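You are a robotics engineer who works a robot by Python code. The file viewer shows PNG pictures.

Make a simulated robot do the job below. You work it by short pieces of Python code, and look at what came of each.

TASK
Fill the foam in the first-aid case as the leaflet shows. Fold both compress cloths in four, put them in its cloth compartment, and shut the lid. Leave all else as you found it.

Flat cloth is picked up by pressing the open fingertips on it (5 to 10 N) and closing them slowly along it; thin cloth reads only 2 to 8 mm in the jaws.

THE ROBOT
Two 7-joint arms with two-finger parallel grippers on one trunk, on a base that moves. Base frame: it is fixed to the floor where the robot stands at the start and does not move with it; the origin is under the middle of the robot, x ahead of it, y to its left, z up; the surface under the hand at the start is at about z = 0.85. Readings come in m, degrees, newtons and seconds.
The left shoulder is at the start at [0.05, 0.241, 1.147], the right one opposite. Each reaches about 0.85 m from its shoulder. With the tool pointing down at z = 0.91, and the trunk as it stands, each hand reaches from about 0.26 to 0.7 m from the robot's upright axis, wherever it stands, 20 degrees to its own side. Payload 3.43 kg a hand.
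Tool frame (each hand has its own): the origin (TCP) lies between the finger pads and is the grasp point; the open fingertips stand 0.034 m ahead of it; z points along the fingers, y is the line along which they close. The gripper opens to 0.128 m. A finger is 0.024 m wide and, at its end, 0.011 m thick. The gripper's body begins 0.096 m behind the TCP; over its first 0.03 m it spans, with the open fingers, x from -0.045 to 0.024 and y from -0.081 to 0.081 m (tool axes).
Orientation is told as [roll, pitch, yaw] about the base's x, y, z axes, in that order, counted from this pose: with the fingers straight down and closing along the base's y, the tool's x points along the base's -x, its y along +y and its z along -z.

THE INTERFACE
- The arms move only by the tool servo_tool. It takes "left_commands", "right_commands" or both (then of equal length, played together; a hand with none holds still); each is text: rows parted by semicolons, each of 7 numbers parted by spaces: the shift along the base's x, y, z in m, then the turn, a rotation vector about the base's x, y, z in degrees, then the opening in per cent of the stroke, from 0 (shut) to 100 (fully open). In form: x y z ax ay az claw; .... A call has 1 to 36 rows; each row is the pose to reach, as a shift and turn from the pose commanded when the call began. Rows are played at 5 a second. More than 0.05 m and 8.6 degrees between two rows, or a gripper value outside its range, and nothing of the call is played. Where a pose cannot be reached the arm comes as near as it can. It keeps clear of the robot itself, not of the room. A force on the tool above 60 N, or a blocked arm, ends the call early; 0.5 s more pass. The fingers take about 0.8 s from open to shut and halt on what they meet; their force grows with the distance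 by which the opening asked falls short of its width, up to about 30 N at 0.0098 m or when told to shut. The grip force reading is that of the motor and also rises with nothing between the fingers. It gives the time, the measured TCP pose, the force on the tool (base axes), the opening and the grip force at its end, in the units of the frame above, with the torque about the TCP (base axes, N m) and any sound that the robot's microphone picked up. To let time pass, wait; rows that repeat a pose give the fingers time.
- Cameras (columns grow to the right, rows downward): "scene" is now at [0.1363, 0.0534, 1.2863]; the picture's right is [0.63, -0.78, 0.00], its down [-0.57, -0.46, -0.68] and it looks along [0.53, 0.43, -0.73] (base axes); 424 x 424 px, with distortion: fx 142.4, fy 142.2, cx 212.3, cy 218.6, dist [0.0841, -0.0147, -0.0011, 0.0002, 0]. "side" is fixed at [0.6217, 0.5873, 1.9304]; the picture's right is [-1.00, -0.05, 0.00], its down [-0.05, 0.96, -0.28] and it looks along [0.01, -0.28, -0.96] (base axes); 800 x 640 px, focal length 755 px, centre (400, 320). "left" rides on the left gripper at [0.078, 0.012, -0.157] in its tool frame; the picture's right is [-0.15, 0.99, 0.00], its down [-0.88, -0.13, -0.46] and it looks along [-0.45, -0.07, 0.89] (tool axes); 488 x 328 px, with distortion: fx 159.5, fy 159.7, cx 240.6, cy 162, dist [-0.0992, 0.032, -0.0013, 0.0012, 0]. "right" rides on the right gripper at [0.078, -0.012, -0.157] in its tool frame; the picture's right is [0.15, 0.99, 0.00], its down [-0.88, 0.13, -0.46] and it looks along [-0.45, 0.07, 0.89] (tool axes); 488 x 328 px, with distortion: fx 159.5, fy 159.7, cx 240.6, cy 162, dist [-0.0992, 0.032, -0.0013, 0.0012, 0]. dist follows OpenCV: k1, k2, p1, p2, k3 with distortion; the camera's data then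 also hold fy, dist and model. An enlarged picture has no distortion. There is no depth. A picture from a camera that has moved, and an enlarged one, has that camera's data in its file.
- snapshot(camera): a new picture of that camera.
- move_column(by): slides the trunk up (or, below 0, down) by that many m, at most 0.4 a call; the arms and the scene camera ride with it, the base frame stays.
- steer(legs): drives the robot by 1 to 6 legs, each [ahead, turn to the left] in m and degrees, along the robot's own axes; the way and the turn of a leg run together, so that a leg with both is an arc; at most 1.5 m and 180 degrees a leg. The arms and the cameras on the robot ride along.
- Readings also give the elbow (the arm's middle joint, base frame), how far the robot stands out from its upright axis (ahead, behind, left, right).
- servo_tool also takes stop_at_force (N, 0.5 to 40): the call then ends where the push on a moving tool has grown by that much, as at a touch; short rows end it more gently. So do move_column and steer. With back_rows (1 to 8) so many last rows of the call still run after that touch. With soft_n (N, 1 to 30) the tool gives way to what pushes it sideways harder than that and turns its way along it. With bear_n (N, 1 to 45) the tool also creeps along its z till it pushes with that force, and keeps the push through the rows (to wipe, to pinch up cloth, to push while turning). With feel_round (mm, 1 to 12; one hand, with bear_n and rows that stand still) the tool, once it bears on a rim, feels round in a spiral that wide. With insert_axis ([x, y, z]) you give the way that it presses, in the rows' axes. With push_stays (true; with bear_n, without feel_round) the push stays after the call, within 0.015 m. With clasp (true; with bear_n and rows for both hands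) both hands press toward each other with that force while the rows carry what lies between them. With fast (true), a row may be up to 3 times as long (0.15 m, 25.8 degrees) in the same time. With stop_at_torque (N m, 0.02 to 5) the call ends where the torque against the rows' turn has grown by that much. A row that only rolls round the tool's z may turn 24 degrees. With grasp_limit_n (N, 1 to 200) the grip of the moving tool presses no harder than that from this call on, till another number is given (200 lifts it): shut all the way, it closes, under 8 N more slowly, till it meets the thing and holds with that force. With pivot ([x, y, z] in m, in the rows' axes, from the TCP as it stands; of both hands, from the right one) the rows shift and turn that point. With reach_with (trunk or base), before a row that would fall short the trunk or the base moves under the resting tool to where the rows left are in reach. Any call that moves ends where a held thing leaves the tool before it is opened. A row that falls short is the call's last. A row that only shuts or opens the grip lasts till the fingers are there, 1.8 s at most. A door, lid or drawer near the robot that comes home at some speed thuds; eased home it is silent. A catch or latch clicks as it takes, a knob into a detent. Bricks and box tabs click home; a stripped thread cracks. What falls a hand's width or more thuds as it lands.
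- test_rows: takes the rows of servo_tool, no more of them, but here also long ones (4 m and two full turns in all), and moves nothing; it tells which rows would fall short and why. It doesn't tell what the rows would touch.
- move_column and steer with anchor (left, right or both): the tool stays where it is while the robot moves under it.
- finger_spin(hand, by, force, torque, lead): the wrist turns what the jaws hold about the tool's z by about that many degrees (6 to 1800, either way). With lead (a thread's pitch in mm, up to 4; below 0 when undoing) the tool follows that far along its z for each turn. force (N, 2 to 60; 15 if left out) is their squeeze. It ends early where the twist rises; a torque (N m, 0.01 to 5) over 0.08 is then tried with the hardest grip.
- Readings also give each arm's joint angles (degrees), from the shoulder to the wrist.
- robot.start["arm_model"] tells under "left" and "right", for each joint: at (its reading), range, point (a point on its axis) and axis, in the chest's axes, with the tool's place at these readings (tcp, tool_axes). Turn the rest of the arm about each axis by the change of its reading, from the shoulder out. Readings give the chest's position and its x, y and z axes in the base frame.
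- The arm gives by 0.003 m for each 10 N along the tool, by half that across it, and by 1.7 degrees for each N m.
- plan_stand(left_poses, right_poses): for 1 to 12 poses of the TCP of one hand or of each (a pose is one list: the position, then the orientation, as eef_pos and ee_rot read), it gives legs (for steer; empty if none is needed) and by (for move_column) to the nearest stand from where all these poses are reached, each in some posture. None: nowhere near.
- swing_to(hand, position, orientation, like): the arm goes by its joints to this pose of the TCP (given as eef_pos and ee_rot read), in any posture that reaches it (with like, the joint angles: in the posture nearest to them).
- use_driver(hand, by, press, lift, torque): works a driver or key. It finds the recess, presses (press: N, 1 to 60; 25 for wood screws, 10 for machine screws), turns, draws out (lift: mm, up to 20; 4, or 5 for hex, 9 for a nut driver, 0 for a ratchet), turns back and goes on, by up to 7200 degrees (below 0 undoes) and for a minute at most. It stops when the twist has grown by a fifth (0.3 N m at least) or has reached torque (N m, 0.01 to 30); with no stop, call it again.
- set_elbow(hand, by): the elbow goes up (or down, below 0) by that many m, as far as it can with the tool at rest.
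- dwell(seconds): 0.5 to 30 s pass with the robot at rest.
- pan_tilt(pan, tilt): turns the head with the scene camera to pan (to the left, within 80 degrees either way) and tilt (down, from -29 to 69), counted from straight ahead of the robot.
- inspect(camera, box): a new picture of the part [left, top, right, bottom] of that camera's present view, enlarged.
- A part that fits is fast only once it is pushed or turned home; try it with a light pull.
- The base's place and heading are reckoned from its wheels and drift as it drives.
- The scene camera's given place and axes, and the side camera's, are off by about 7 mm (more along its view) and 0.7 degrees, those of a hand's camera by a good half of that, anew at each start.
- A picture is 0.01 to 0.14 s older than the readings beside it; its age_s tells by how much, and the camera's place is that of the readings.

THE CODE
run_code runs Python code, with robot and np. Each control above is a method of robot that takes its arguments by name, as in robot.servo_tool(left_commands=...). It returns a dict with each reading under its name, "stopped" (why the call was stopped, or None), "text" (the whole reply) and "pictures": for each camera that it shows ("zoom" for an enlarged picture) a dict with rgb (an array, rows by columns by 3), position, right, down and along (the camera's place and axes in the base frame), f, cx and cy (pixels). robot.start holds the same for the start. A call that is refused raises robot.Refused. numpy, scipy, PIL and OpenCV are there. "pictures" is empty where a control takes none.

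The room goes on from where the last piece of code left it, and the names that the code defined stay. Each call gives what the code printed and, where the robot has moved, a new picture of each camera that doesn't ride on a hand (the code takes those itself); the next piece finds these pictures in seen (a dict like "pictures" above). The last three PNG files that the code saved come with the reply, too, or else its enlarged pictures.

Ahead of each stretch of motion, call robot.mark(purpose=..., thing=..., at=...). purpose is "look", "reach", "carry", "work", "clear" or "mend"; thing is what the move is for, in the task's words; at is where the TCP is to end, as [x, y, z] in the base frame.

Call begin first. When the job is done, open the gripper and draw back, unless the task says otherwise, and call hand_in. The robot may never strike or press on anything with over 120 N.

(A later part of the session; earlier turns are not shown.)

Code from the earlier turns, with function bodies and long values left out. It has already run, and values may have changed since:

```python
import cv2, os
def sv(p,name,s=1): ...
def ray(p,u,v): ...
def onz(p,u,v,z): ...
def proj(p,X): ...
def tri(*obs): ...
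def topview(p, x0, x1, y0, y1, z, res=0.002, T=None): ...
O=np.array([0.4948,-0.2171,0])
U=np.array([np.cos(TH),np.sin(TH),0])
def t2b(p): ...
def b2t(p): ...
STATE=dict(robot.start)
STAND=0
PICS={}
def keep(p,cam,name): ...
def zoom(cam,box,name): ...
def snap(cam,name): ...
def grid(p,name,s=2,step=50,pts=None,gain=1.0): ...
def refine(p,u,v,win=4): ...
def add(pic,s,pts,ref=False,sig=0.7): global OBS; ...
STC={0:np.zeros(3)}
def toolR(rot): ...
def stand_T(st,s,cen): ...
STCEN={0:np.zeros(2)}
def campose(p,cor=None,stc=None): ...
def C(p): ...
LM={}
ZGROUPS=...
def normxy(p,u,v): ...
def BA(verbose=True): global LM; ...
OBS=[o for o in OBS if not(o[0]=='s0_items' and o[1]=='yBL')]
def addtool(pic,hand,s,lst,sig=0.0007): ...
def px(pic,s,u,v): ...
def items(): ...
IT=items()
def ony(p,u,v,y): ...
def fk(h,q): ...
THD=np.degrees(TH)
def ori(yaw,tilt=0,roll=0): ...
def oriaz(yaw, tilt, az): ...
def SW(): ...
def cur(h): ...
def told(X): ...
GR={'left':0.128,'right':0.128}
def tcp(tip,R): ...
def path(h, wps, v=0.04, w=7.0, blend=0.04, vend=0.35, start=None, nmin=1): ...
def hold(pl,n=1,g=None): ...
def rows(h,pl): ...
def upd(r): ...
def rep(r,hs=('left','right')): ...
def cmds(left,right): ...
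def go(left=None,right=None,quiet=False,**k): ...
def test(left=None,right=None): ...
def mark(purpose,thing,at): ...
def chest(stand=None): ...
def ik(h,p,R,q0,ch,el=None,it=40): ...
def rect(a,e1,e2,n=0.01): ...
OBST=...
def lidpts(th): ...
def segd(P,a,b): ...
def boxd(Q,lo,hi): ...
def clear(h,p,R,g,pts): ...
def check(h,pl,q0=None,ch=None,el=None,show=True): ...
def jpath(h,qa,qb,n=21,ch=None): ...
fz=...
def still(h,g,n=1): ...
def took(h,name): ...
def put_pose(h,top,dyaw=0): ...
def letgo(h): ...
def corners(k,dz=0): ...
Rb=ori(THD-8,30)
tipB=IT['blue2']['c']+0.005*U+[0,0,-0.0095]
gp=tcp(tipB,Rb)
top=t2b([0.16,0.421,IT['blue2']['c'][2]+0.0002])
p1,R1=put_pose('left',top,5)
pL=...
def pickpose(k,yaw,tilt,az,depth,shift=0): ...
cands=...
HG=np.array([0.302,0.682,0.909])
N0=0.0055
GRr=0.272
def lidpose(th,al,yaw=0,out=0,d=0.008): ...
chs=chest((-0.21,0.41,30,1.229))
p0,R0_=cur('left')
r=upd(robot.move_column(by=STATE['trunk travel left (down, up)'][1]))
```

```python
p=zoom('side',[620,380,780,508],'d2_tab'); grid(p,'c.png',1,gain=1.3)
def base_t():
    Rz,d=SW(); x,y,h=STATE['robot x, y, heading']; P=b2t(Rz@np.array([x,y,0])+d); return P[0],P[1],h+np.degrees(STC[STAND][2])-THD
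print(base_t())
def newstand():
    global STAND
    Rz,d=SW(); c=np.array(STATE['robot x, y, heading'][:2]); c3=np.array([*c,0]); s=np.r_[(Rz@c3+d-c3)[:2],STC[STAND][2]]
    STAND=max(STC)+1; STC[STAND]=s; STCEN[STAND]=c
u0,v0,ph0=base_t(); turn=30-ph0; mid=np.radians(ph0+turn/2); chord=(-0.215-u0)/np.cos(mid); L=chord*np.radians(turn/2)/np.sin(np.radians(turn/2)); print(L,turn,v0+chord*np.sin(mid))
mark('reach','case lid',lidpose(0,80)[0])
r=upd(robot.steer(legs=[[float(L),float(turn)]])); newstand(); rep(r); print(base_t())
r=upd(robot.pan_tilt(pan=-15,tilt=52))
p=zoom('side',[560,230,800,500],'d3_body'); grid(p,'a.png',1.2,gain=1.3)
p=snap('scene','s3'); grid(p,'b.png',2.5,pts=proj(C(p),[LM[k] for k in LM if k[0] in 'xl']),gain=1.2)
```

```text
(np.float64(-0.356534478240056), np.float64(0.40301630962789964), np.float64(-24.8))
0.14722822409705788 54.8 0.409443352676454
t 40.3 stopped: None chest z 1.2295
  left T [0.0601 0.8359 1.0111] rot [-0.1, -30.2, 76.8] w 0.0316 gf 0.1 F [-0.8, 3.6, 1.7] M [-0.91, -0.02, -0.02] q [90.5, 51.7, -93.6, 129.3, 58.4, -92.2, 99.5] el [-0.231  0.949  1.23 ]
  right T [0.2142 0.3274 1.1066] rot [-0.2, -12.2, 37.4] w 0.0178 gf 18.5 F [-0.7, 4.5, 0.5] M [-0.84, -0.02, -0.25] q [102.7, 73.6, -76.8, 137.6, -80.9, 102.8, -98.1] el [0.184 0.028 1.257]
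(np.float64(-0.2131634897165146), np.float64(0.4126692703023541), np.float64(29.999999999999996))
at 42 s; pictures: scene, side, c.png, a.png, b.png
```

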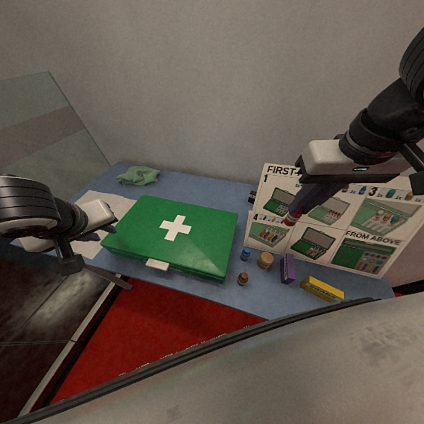

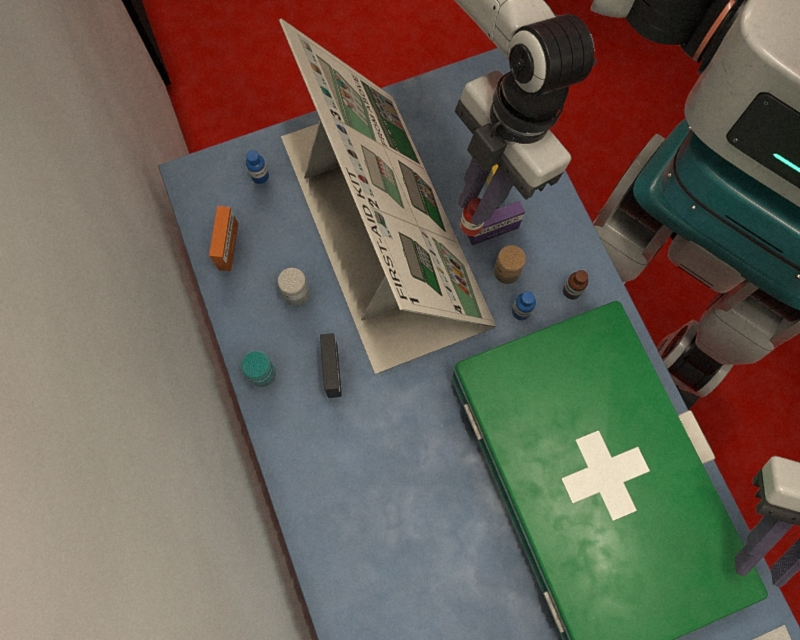

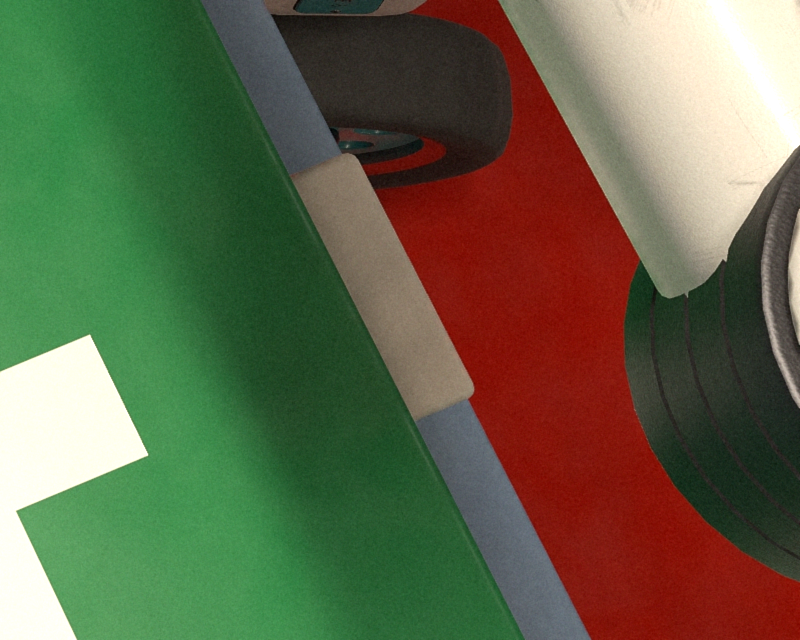

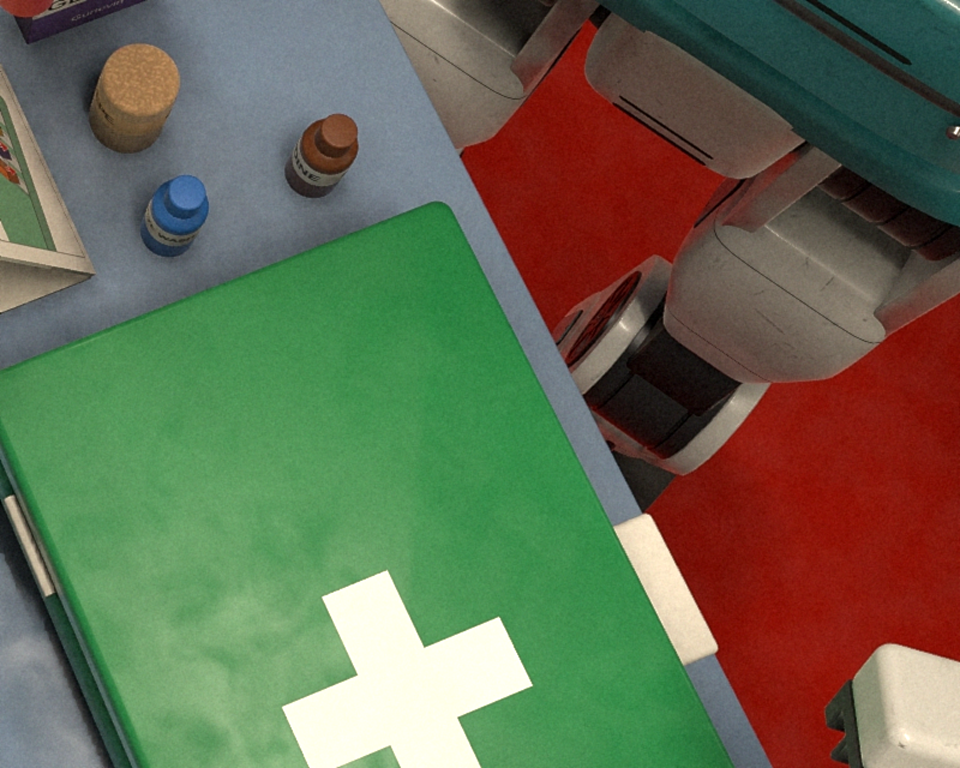

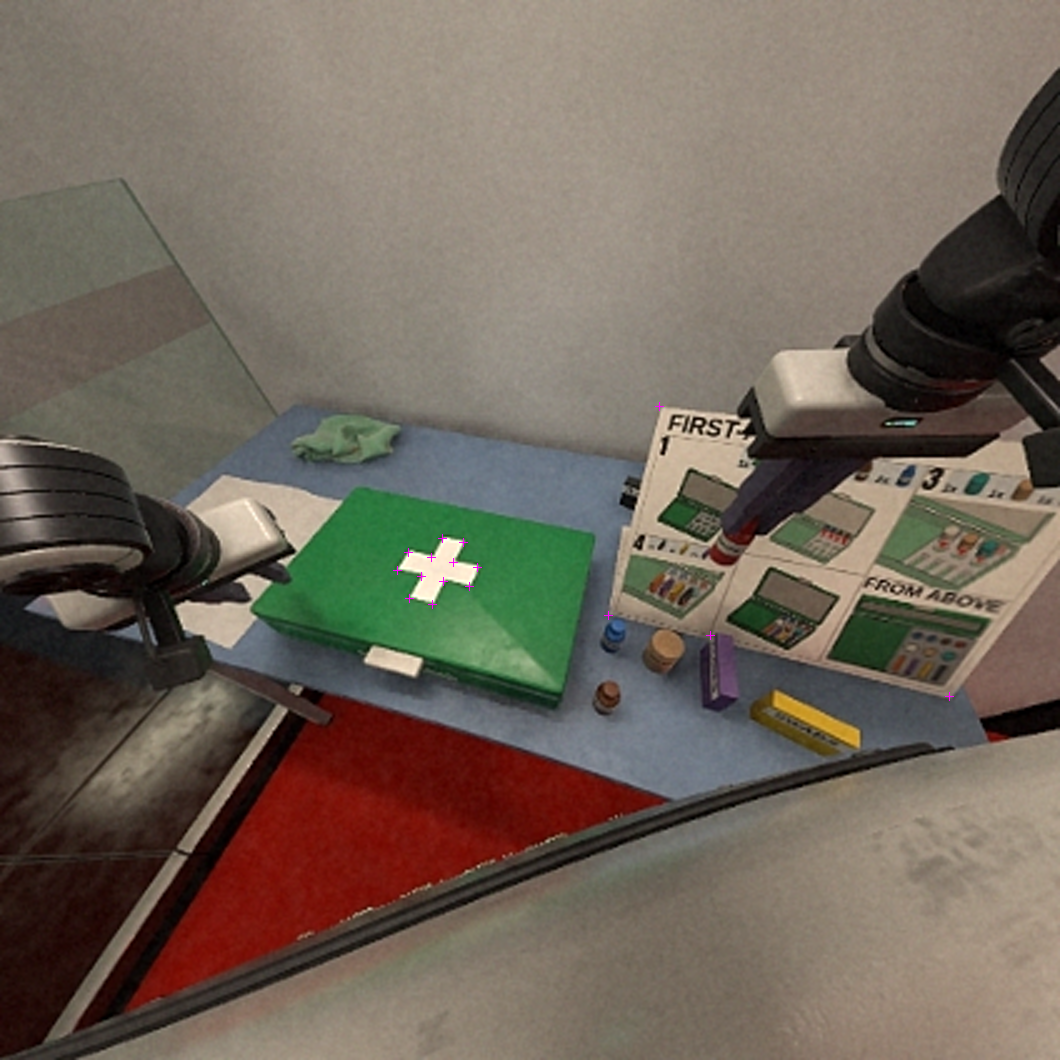

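```python
XN=ZGROUPS[0]
def auto(pic,names,win=6,maxd=7,sig=0.7):
    p=PICS[pic]; g=cv2.GaussianBlur(cv2.cvtColor(np.asarray(p['rgb']).astype(np.uint8),cv2.COLOR_RGB2GRAY).astype(np.float32),(0,0),0.8); H,W=g.shape; out={}
    for n,(u,v) in zip(names,proj(C(p),[LM[n] for n in names])):
        if not(10<u<W-10 and 10<v<H-10): continue
        c=np.array([[[u,v]]],np.float32)
        for w in(win+3,win,4): c=cv2.cornerSubPix(g,c,(w,w),(-1,-1),(3,50,0.01))
        d=c[0,0]-[u,v]
        if 1e-3<np.hypot(*d)<maxd: out[n]=(c[0,0],d)
    if out:
        md=np.median([d for c,d in out.values()],0); out={n:(float(c[0]),float(c[1])) for n,(c,d) in out.items() if np.hypot(*(d-md))<2.5}
        add(pic,1,out,sig=sig); print(pic,len(out),'shift',md)
p=zoom('scene',[135,200,215,280],'s3_cross'); auto('s3_cross',XN); grid(p,'a.png',2,pts=[(o[2],o[3]) for o in OBS if o[0]=='s3_cross'])
auto('d3_body',XN,sig=1.2)
p=zoom('scene',[225,225,345,345],'s3_items'); grid(p,'b.png',2,gain=1.3)
p=fz('right','r3',t2b([0.17,0.37,0.9]),75); grid(p,'c.png',2,gain=1.3)
```

```text
s3_cross 12 shift [ 4.5123 -1.5665]
d3_body 9 shift [-0.5239 -0.0742]
at 42 s; pictures: a.png, b.png, c.png
```

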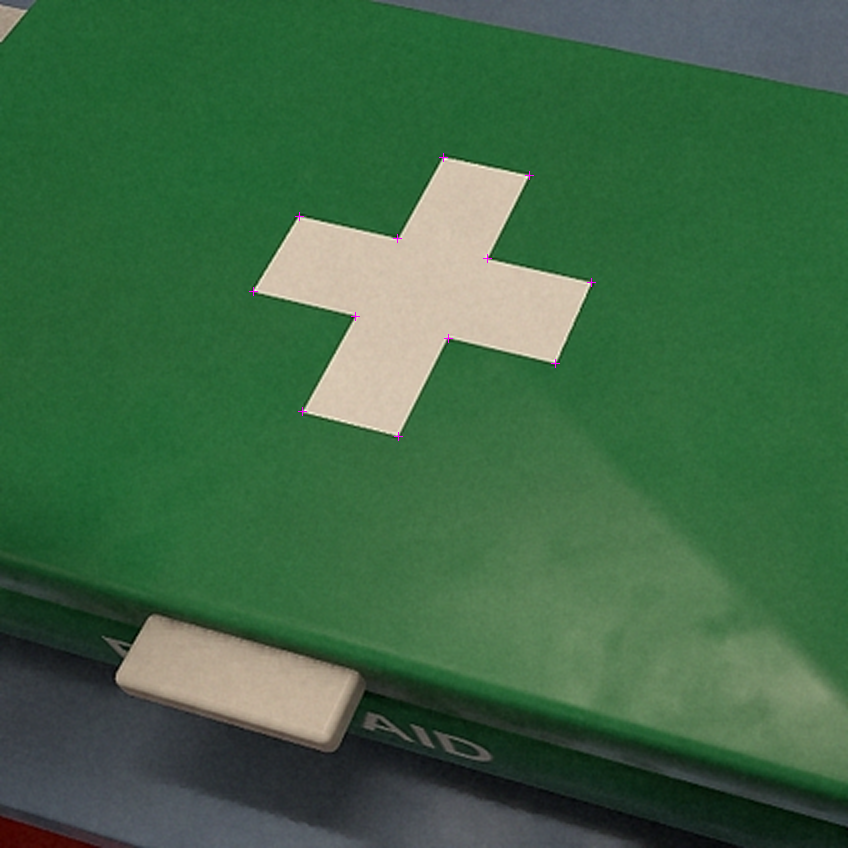

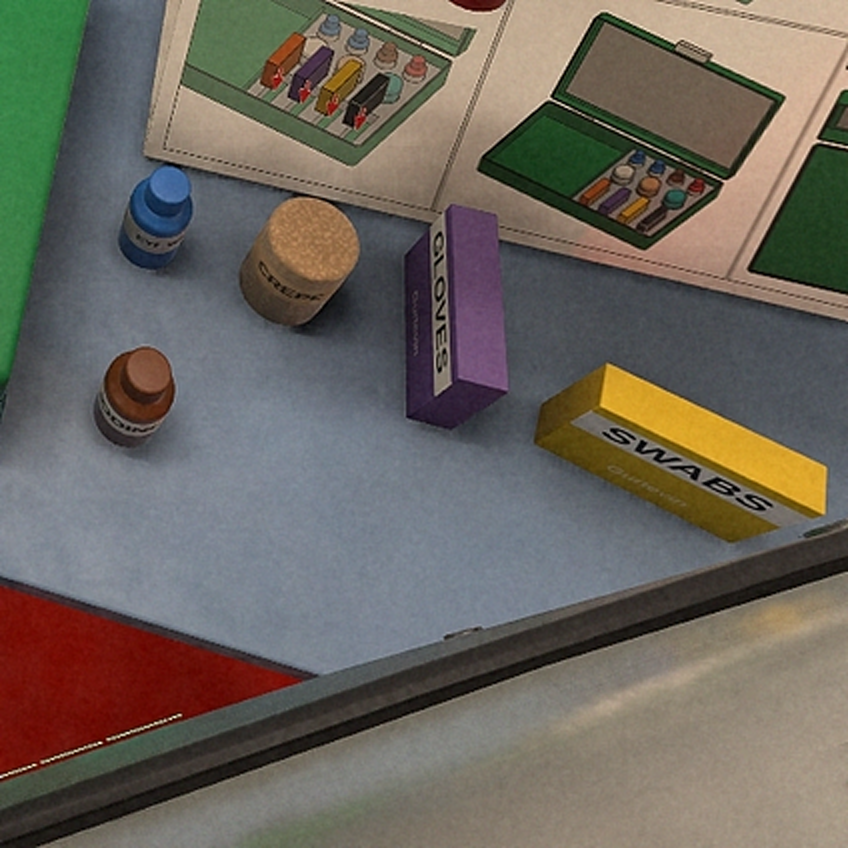

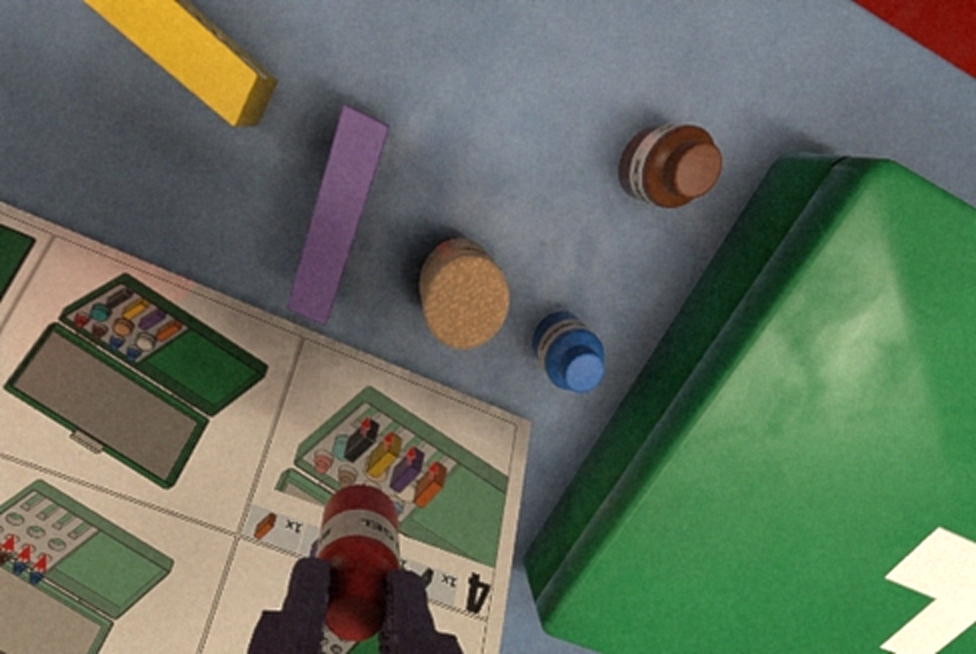

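```python
add('s3_items',2,dict(brown=(148,369),blue2s=(171,184),tans=(313,238),qBL=(450,205),qBR=(497,213),qFR=(508,391),qFL=(457,379),yBL=(607,363),yFL=(602,406),yBR=(826,465),yFR=(824,515),ybFL=(534,442),lfL=(144,155),lj1=(436,210)))
add('r3',2,dict(brown=(698,169),blue2s=(585,372),tans=(466,301),qFR=(343,105),qFL=(389,126),qBL=(326,325),qBR=(288,308),yBL=(234,127),yFL=(256,76),ybFL=(277,83),ybBL=(257,124),lfL=(531,421),lj1=(302,338),xRB=(885,578),xRF=(940,528),xiBR=(934,601)))
add('d3_body',1.2,dict(brown=(339,131),blue2s=(186,192),tans=(140,78),lfL=(95,273)),sig=1.2)
ZGROUPS.append(['qFR','qFL','qBL','qBR'])
BA()
def boxfrom(P):
    P=np.array(P); c=P.mean(0); w,vv=np.linalg.eigh((P-c).T@(P-c)); a=vv[:,2]; return dict(c=c,ang=np.degrees(np.arctan2(a[1],a[0]))%180)
def refresh(keys=('blue1','white','teal','orange','black','yellow','brown')):
    new=items()
    for k in keys: IT[k]=new[k]
refresh()
print('before',b2t(IT['tan']['c']),b2t(IT['blue2']['c']),b2t(IT['purple']['c']),IT['purple']['ang'])
IT['tan']['c']=LM['tans'].copy(); IT['blue2']['c']=LM['blue2s'].copy(); IT['purple']=boxfrom([LM[k] for k in('qFR','qFL','qBL','qBR')])
print('now',b2t(IT['tan']['c']),b2t(IT['blue2']['c']),b2t(IT['purple']['c']),IT['purple']['ang'],LM['tFR'][2],LM['xFL'][2])
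print('cross centre',b2t(np.mean([LM[k] for k in XN],0)), 'dir',b2t(LM['xLB']+LM['xLF']-LM['xRB']-LM['xRF']+O))
print('tab FR',b2t(tri(px('d2_tab',1,355,153),px('s3_cross',2,334,741),px('s0_cross',2,322,636))[0]))
print('tab FL',b2t(tri(px('d2_tab',1,475,396),px('s3_cross',2,115,682),px('s0_cross',2,122,591))[0]))
print('tab root R',b2t(tri(px('s3_cross',2,360,671),px('s0_cross',2,353,579))[0]),'L',b2t(tri(px('s3_cross',2,153,614),px('s0_cross',2,160,544))[0]))
for z in(0.917,0.92): print(z,[b2t(onz(*px('d2_tab',1,*q),z)) for q in[(355,153),(475,396),(292,176),(416,420)]])
print('lid front edge',[b2t(onz(*px('d2_tab',1,*q),.929)) for q in[(202,0),(524,639)]])
print('hinge',[b2t(onz(*px('d0_back',1.3,*q),.909)) for q in[(765,284),(827,434)]])
```

```text
rms 0.52 tool [-0.1  0.1  0.2 -0.2 -0.5  0.3 -0.9 -0.5  0.8  0.3  0.8 -0.4 -1.   0.1 -1.5  0.2 -0.5 -0.7 -0.2 -0.1]
  big s1 yFL [ 2.7 -0.9]
scene [ 0.16 -0.44  0.33] [-1.2  1.3  5.5]
side [ 0.29 -0.29 -0.27] [ 0.5 -4.8  4.8]
left [-0.12 -0.16  0.02] [-3.3 -1.6 -0.4]
right [-0.22 -0.04  0.1 ] [ 1.7 -1.  -5.3]
stand 1 [-0.3 -0.4] 0.34
before [0.1554 0.3548 0.9066] [0.1602 0.4208 0.9143] [0.1482 0.2866 0.9082] 24.735864254451208
now [0.1548 0.3546 0.9055] [0.1603 0.4204 0.9135] [0.148  0.2863 0.9071] 24.957525763438326 0.8480855105399097 0.932836907674849
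cross centre [0.1722 0.6827 0.9328] dir [-0.0007  0.2197  0.0001]
tab FR [0.0262 0.6473 0.9205]
tab FL [0.0263 0.7168 0.9207]
tab root R [0.0471 0.6471 0.9232] L [0.0469 0.7157 0.9218]
0.917 [array([0.0237, 0.6484, 0.917 ]), array([0.0246, 0.7177, 0.917 ]), array([0.0423, 0.6478, 0.917 ]), array([0.042 , 0.7175, 0.917 ])]
0.92 [array([0.0249, 0.6485, 0.92  ]), array([0.0258, 0.7175, 0.92  ]), array([0.0435, 0.6479, 0.92  ]), array([0.0433, 0.7174, 0.92  ])]
lid front edge [array([0.0475, 0.5967, 0.929 ]), array([0.0474, 0.7764, 0.929 ])]
hinge [array([0.3013, 0.5291, 0.909 ]), array([0.3018, 0.5789, 0.909 ])]
at 42 s; pictures: none, as the robot has not moved
```

```python
ZT=0.848; HG=np.array([0.302,0.6823,0.911]); N0=0.006; GRr=0.2745
gp,Rg=lidpose(0,80)
pL=path('left',[(gp+[0,0,0.07]-0.005*U,Rg,0.092,0.03),(gp+[0,0,0.035],Rg,0.092)])
check('left',pL); mark('reach','case lid tab',gp); r=go(pL)
p=fz('left','l8',t2b([0.08,0.682,0.92]),75); auto('l8',XN,sig=1.0)
grid(p,'a.png',2,pts=proj(C(p),t2b([[0.0245,0.647,0.922],[0.0245,0.717,0.922],[0.0445,0.647,0.922],[0.0445,0.717,0.922],[0.0245,0.647,0.912],[0.0245,0.717,0.912]])),gain=1.3)
```

```text
left 11 rows ikerr 0.0000 {'leaflet': (0.267, 'fing', 10), 'wall': (0.518, 'body', 0)} q [ 89.  42. -93. 133.  78. -83.  61.] elbow [-0.182  0.934  1.223] 
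     qmin [ 89.  42. -93. 130.  60. -92.  61.] qmax [ 93.  52. -90. 135.  82. -83.  98.]
t 44.5 stopped: None chest z 1.229
  left T [0.0227 0.6823 0.9774] rot [0.1, -10.0, 24.3] w 0.0915 gf 0.0 F [-0.5, 1.3, 1.5] M [-0.34, 0.04, 0.14] q [88.5, 41.7, -92.8, 132.9, 77.8, -83.2, 61.3] el [-0.182  0.934  1.222]
  > left joints allow a turn about the tool's z of: [230.0, -110.0]
l8 4 shift [0.6284 2.6182]
at 45 s; pictures: scene, side, a.png
```

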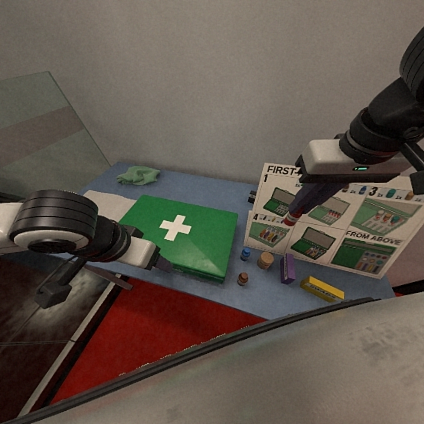

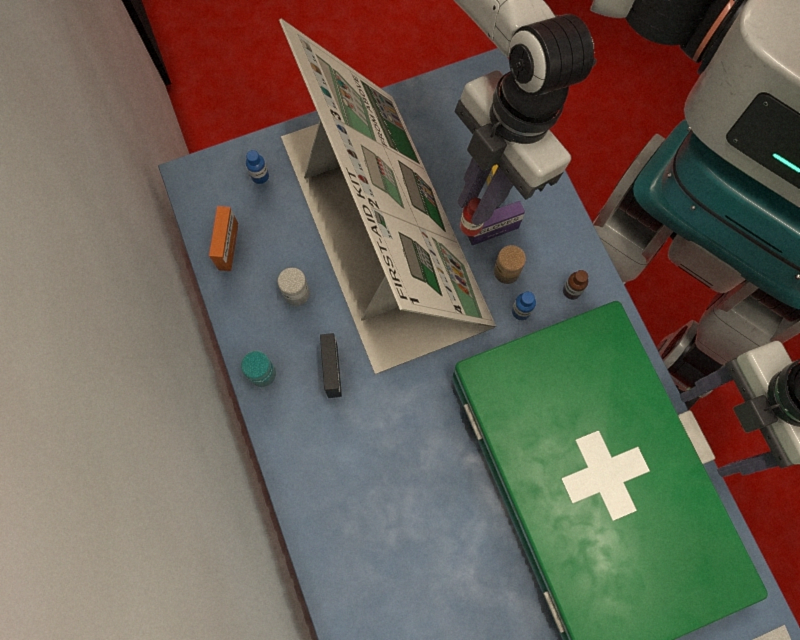

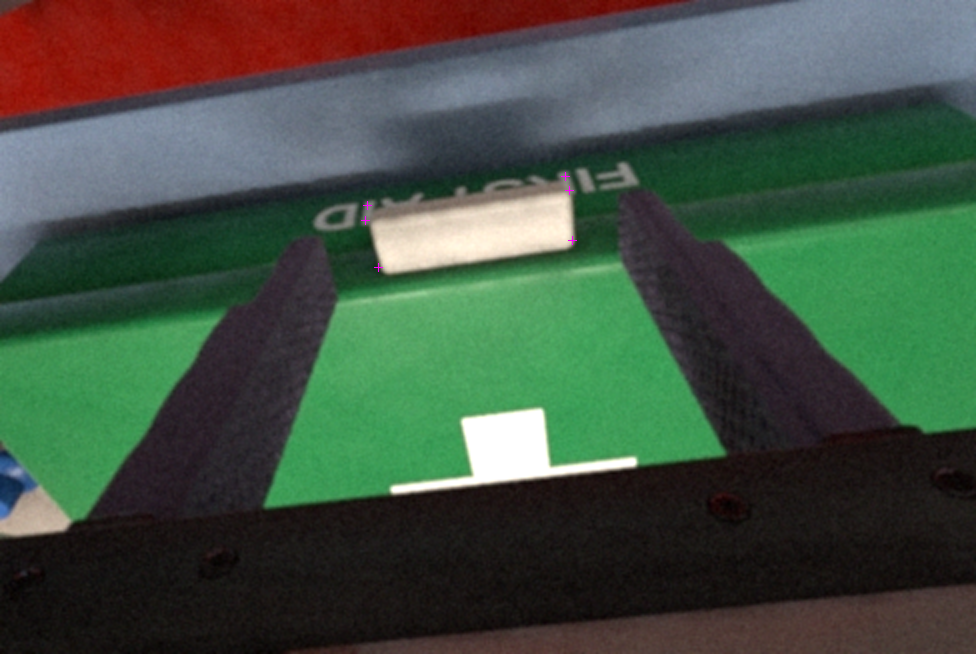

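```python
HG=HG+[0.001,0.0007,0.001]
gp,Rg=lidpose(0,80)
r=go(hold(path('left',[(gp,Rg,0.088)],v=0.02),1)+[(gp,Rg,0)],grasp_limit_n=14)
if 0.064<STATE['left_width']<0.073:
    pl=[(*lidpose(th,80),0) for th in(0.7,1.5,2.4,3.3,4.2,5)]
    mark('work','case lid',lidpose(100,55)[0]); r=go(pl,stop_at_force=16)
    p=zoom('scene',[95,190,245,300],'s4'); grid(p,'a.png',2,gain=1.3)
    p=fz('left','l9',t2b([0.04,0.682,0.93]),60); grid(p,'b.png',2,gain=1.3)
```

```text
t 47.2 stopped: None chest z 1.2289
  left T [0.0247 0.6827 0.9441] rot [0.0, -9.9, 24.3] w 0.0699 gf 12.3 F [0.3, 2.1, 0.9] M [-0.54, 0.2, 0.02] q [84.4, 41.3, -95.9, 131.4, 71.8, -80.7, 61.1] el [-0.182  0.933  1.203]
  > left joints allow a turn about the tool's z of: [240.0, -130.0]
t 48.8 stopped: None chest z 1.2289
  left T [0.0267 0.6826 0.9661] rot [0.0, -9.8, 24.6] w 0.0699 gf 12.6 F [4.0, 1.4, -3.3] M [-0.45, -0.07, -0.32] q [86.7, 41.2, -93.4, 131.8, 75.8, -82.7, 61.1] el [-0.18   0.933  1.214]
  > left joints allow a turn about the tool's z of: [230.0, -110.0]
at 49 s; pictures: scene, side, a.png, b.png
```

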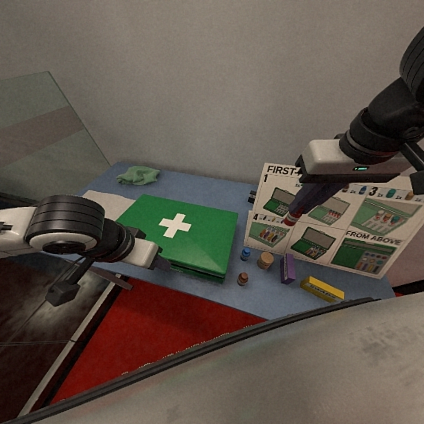

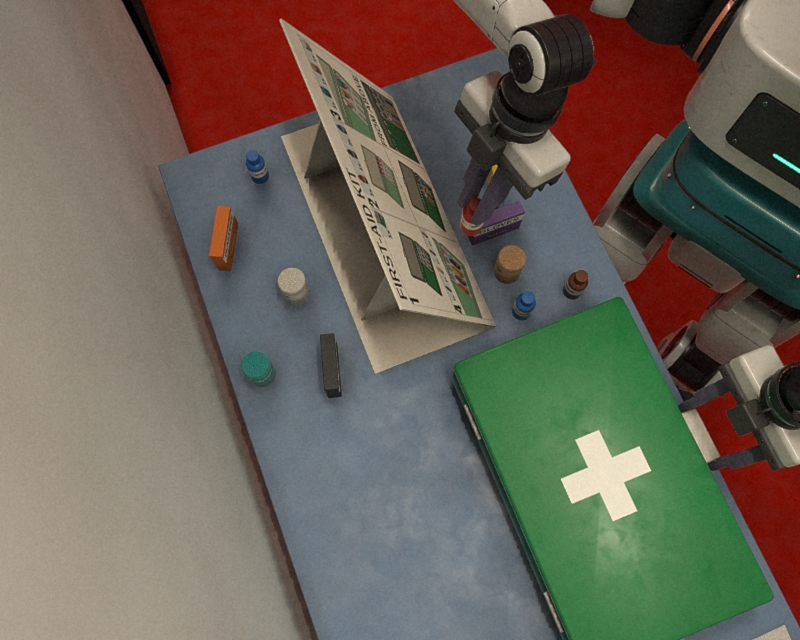

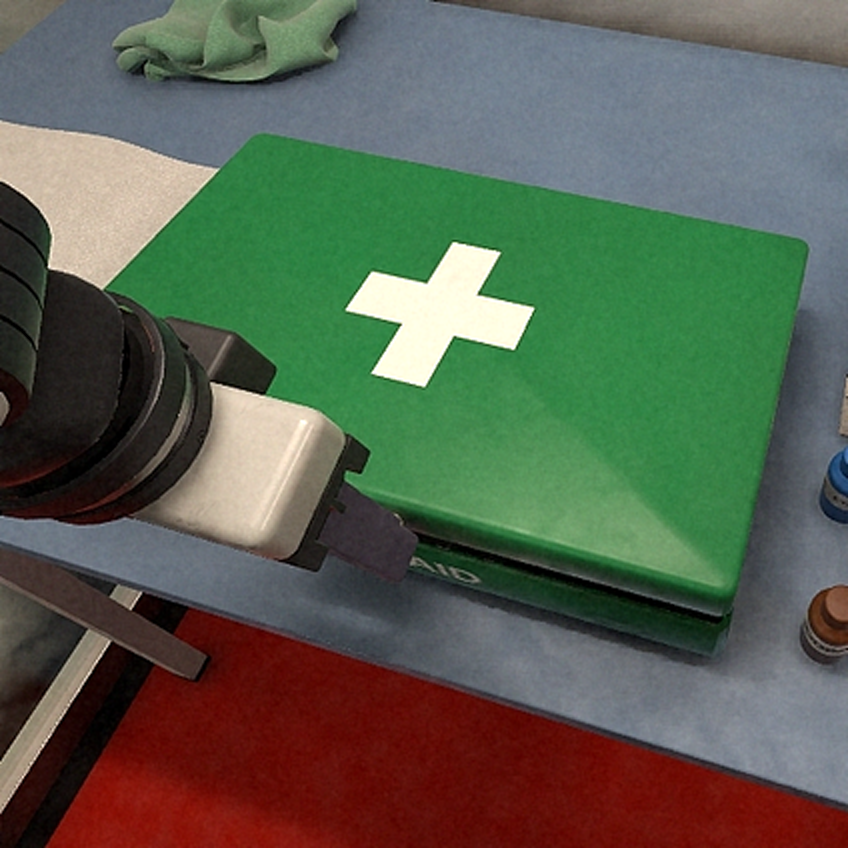

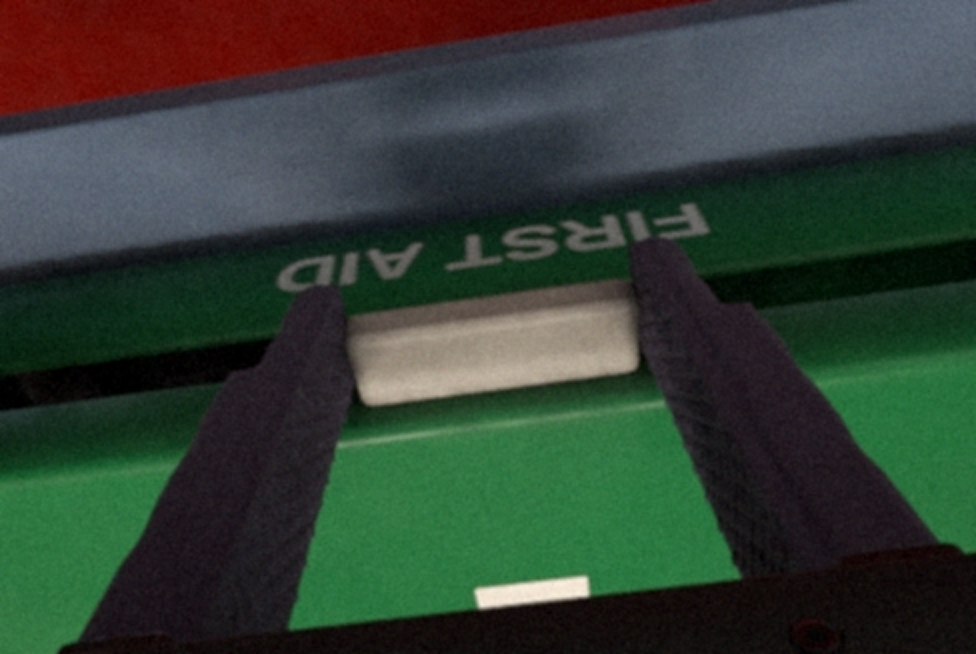

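```python
def al(th): return 80+(55-80)*np.clip((th-5)/95,0,1)
ths=5+np.cumsum(np.r_[2,4,[5.2]*15,3,1.5]); print(ths[-1])
pl=[(*lidpose(th,al(th)),0) for th in ths]
check('left',pl); r=go(pl,grasp_limit_n=11)
p=snap('scene','s5'); grid(p,'a.png',2,gain=1.2)
p=fz('left','l10',cur('left')[0],70); grid(p,'b.png',2,gain=1.3)
```

```text
93.50000000000001
left 19 rows ikerr 0.0000 {'leaflet': (0.244, 'fing', 18), 'wall': (0.278, 'fing', 18)} q [105.  12. -79.  74.  82. -79.  34.] elbow [-0.063  0.832  1.313] 
     qmin [ 88.  12. -92.  74.  77. -89.  34.] qmax [106.  42. -77. 133.  92. -79.  61.]
t 53.6 stopped: stopped in row 19 (left hand): the held thing left the tool; the commanded pose is now the measured one chest z 1.2294
  left T [0.3105 0.6836 1.2082] rot [-0.2, -33.6, 24.4] w 0.0564 gf 0.0 F [0.5, 2.9, 1.8] M [-0.53, 0.23, -0.25] q [105.3, 12.1, -79.5, 75.0, 82.5, -78.9, 34.4] el [-0.065  0.835  1.314]
  > left joints allow a turn about the tool's z of: [200.0, -140.0]
  > stopped in row 19 (left hand): the held thing left the tool; the commanded pose is now the measured one
at 54 s; pictures: scene, side, a.png, b.png
```

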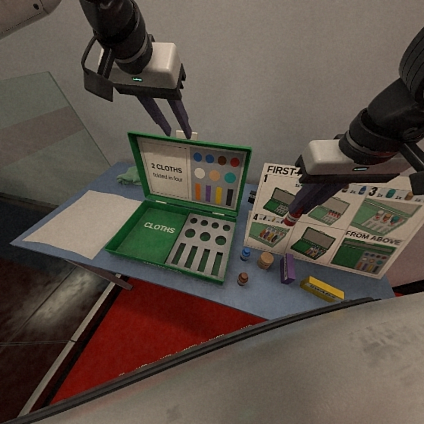

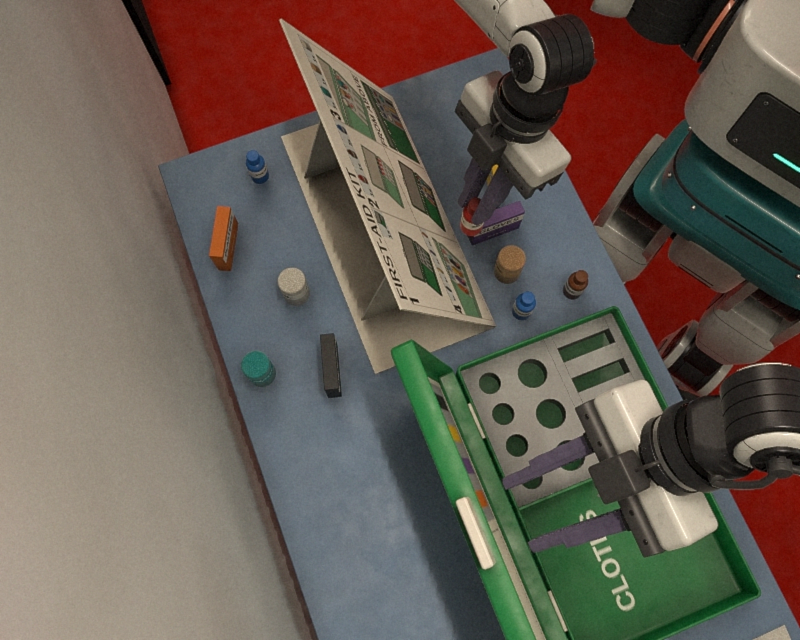

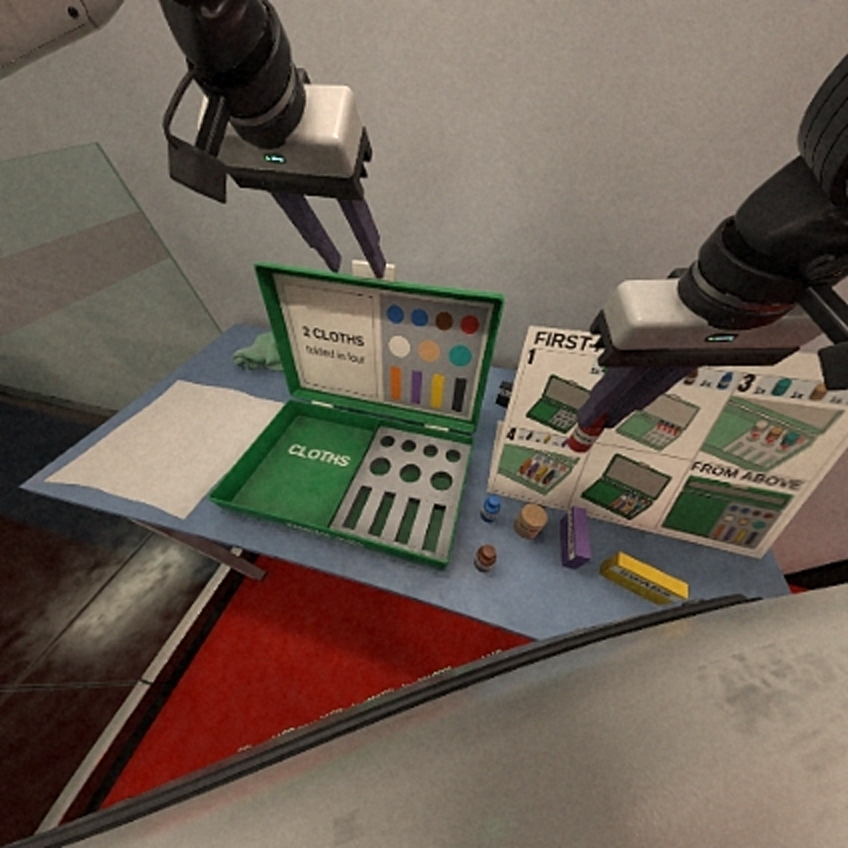

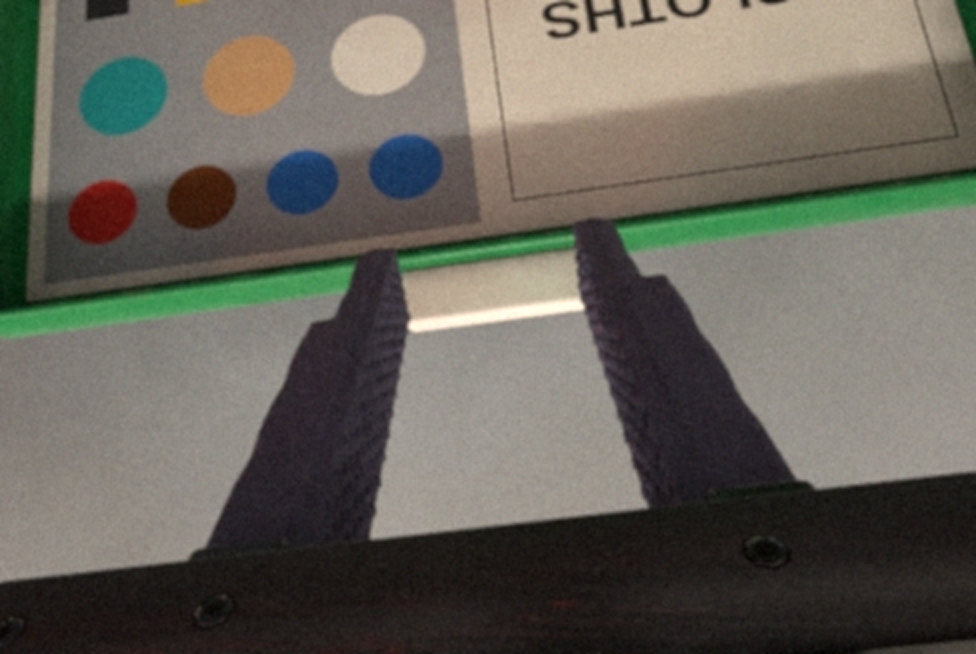

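```python
GR['left']=STATE['left_width']
p0,R0_=cur('left'); pr=t2b([0.03,0.92,1.07]); Rl=ori(THD+10,10)
pL=path('left',[(p0+t2b([-0.07,0,0.0])-O,None,0.056,0.04),(pr,Rl,0.07)]); check('left',pL)
mark('clear','case lid',pr); r=go(pL)
p=zoom('side',[450,295,690,510],'d_foam'); grid(p,'a.png',1.4,gain=1.3)
p=zoom('scene',[160,205,240,288],'s_foam'); grid(p,'b.png',2.2,gain=1.3)
p=fz('right','r_foam',t2b([0.18,0.57,0.88]),70); grid(p,'c.png',2,gain=1.3)
```

```text
left 13 rows ikerr 0.0000 {'leaflet': (0.222, 'fing', 0), 'wall': (0.296, 'fing', 0)} q [ 95.  64. -83. 106.  92. -91.  22.] elbow [-0.303  0.955  1.246] 
     qmin [ 95.  15. -83.  80.  83. -91.  22.] qmax [106.  64. -78. 108.  92. -80.  43.]
t 57.4 stopped: None chest z 1.2295
  left T [0.0299 0.9204 1.0697] rot [-0.1, -10.2, 34.7] w 0.0705 gf 0.0 F [0.7, 1.4, 0.3] M [-0.26, 0.16, -0.02] q [95.4, 64.4, -83.4, 106.3, 91.8, -90.9, 21.8] el [-0.303  0.955  1.246]
  > left joints allow a turn about the tool's z of: [190.0, -150.0]
at 57 s; pictures: scene, side, a.png, b.png, c.png
```

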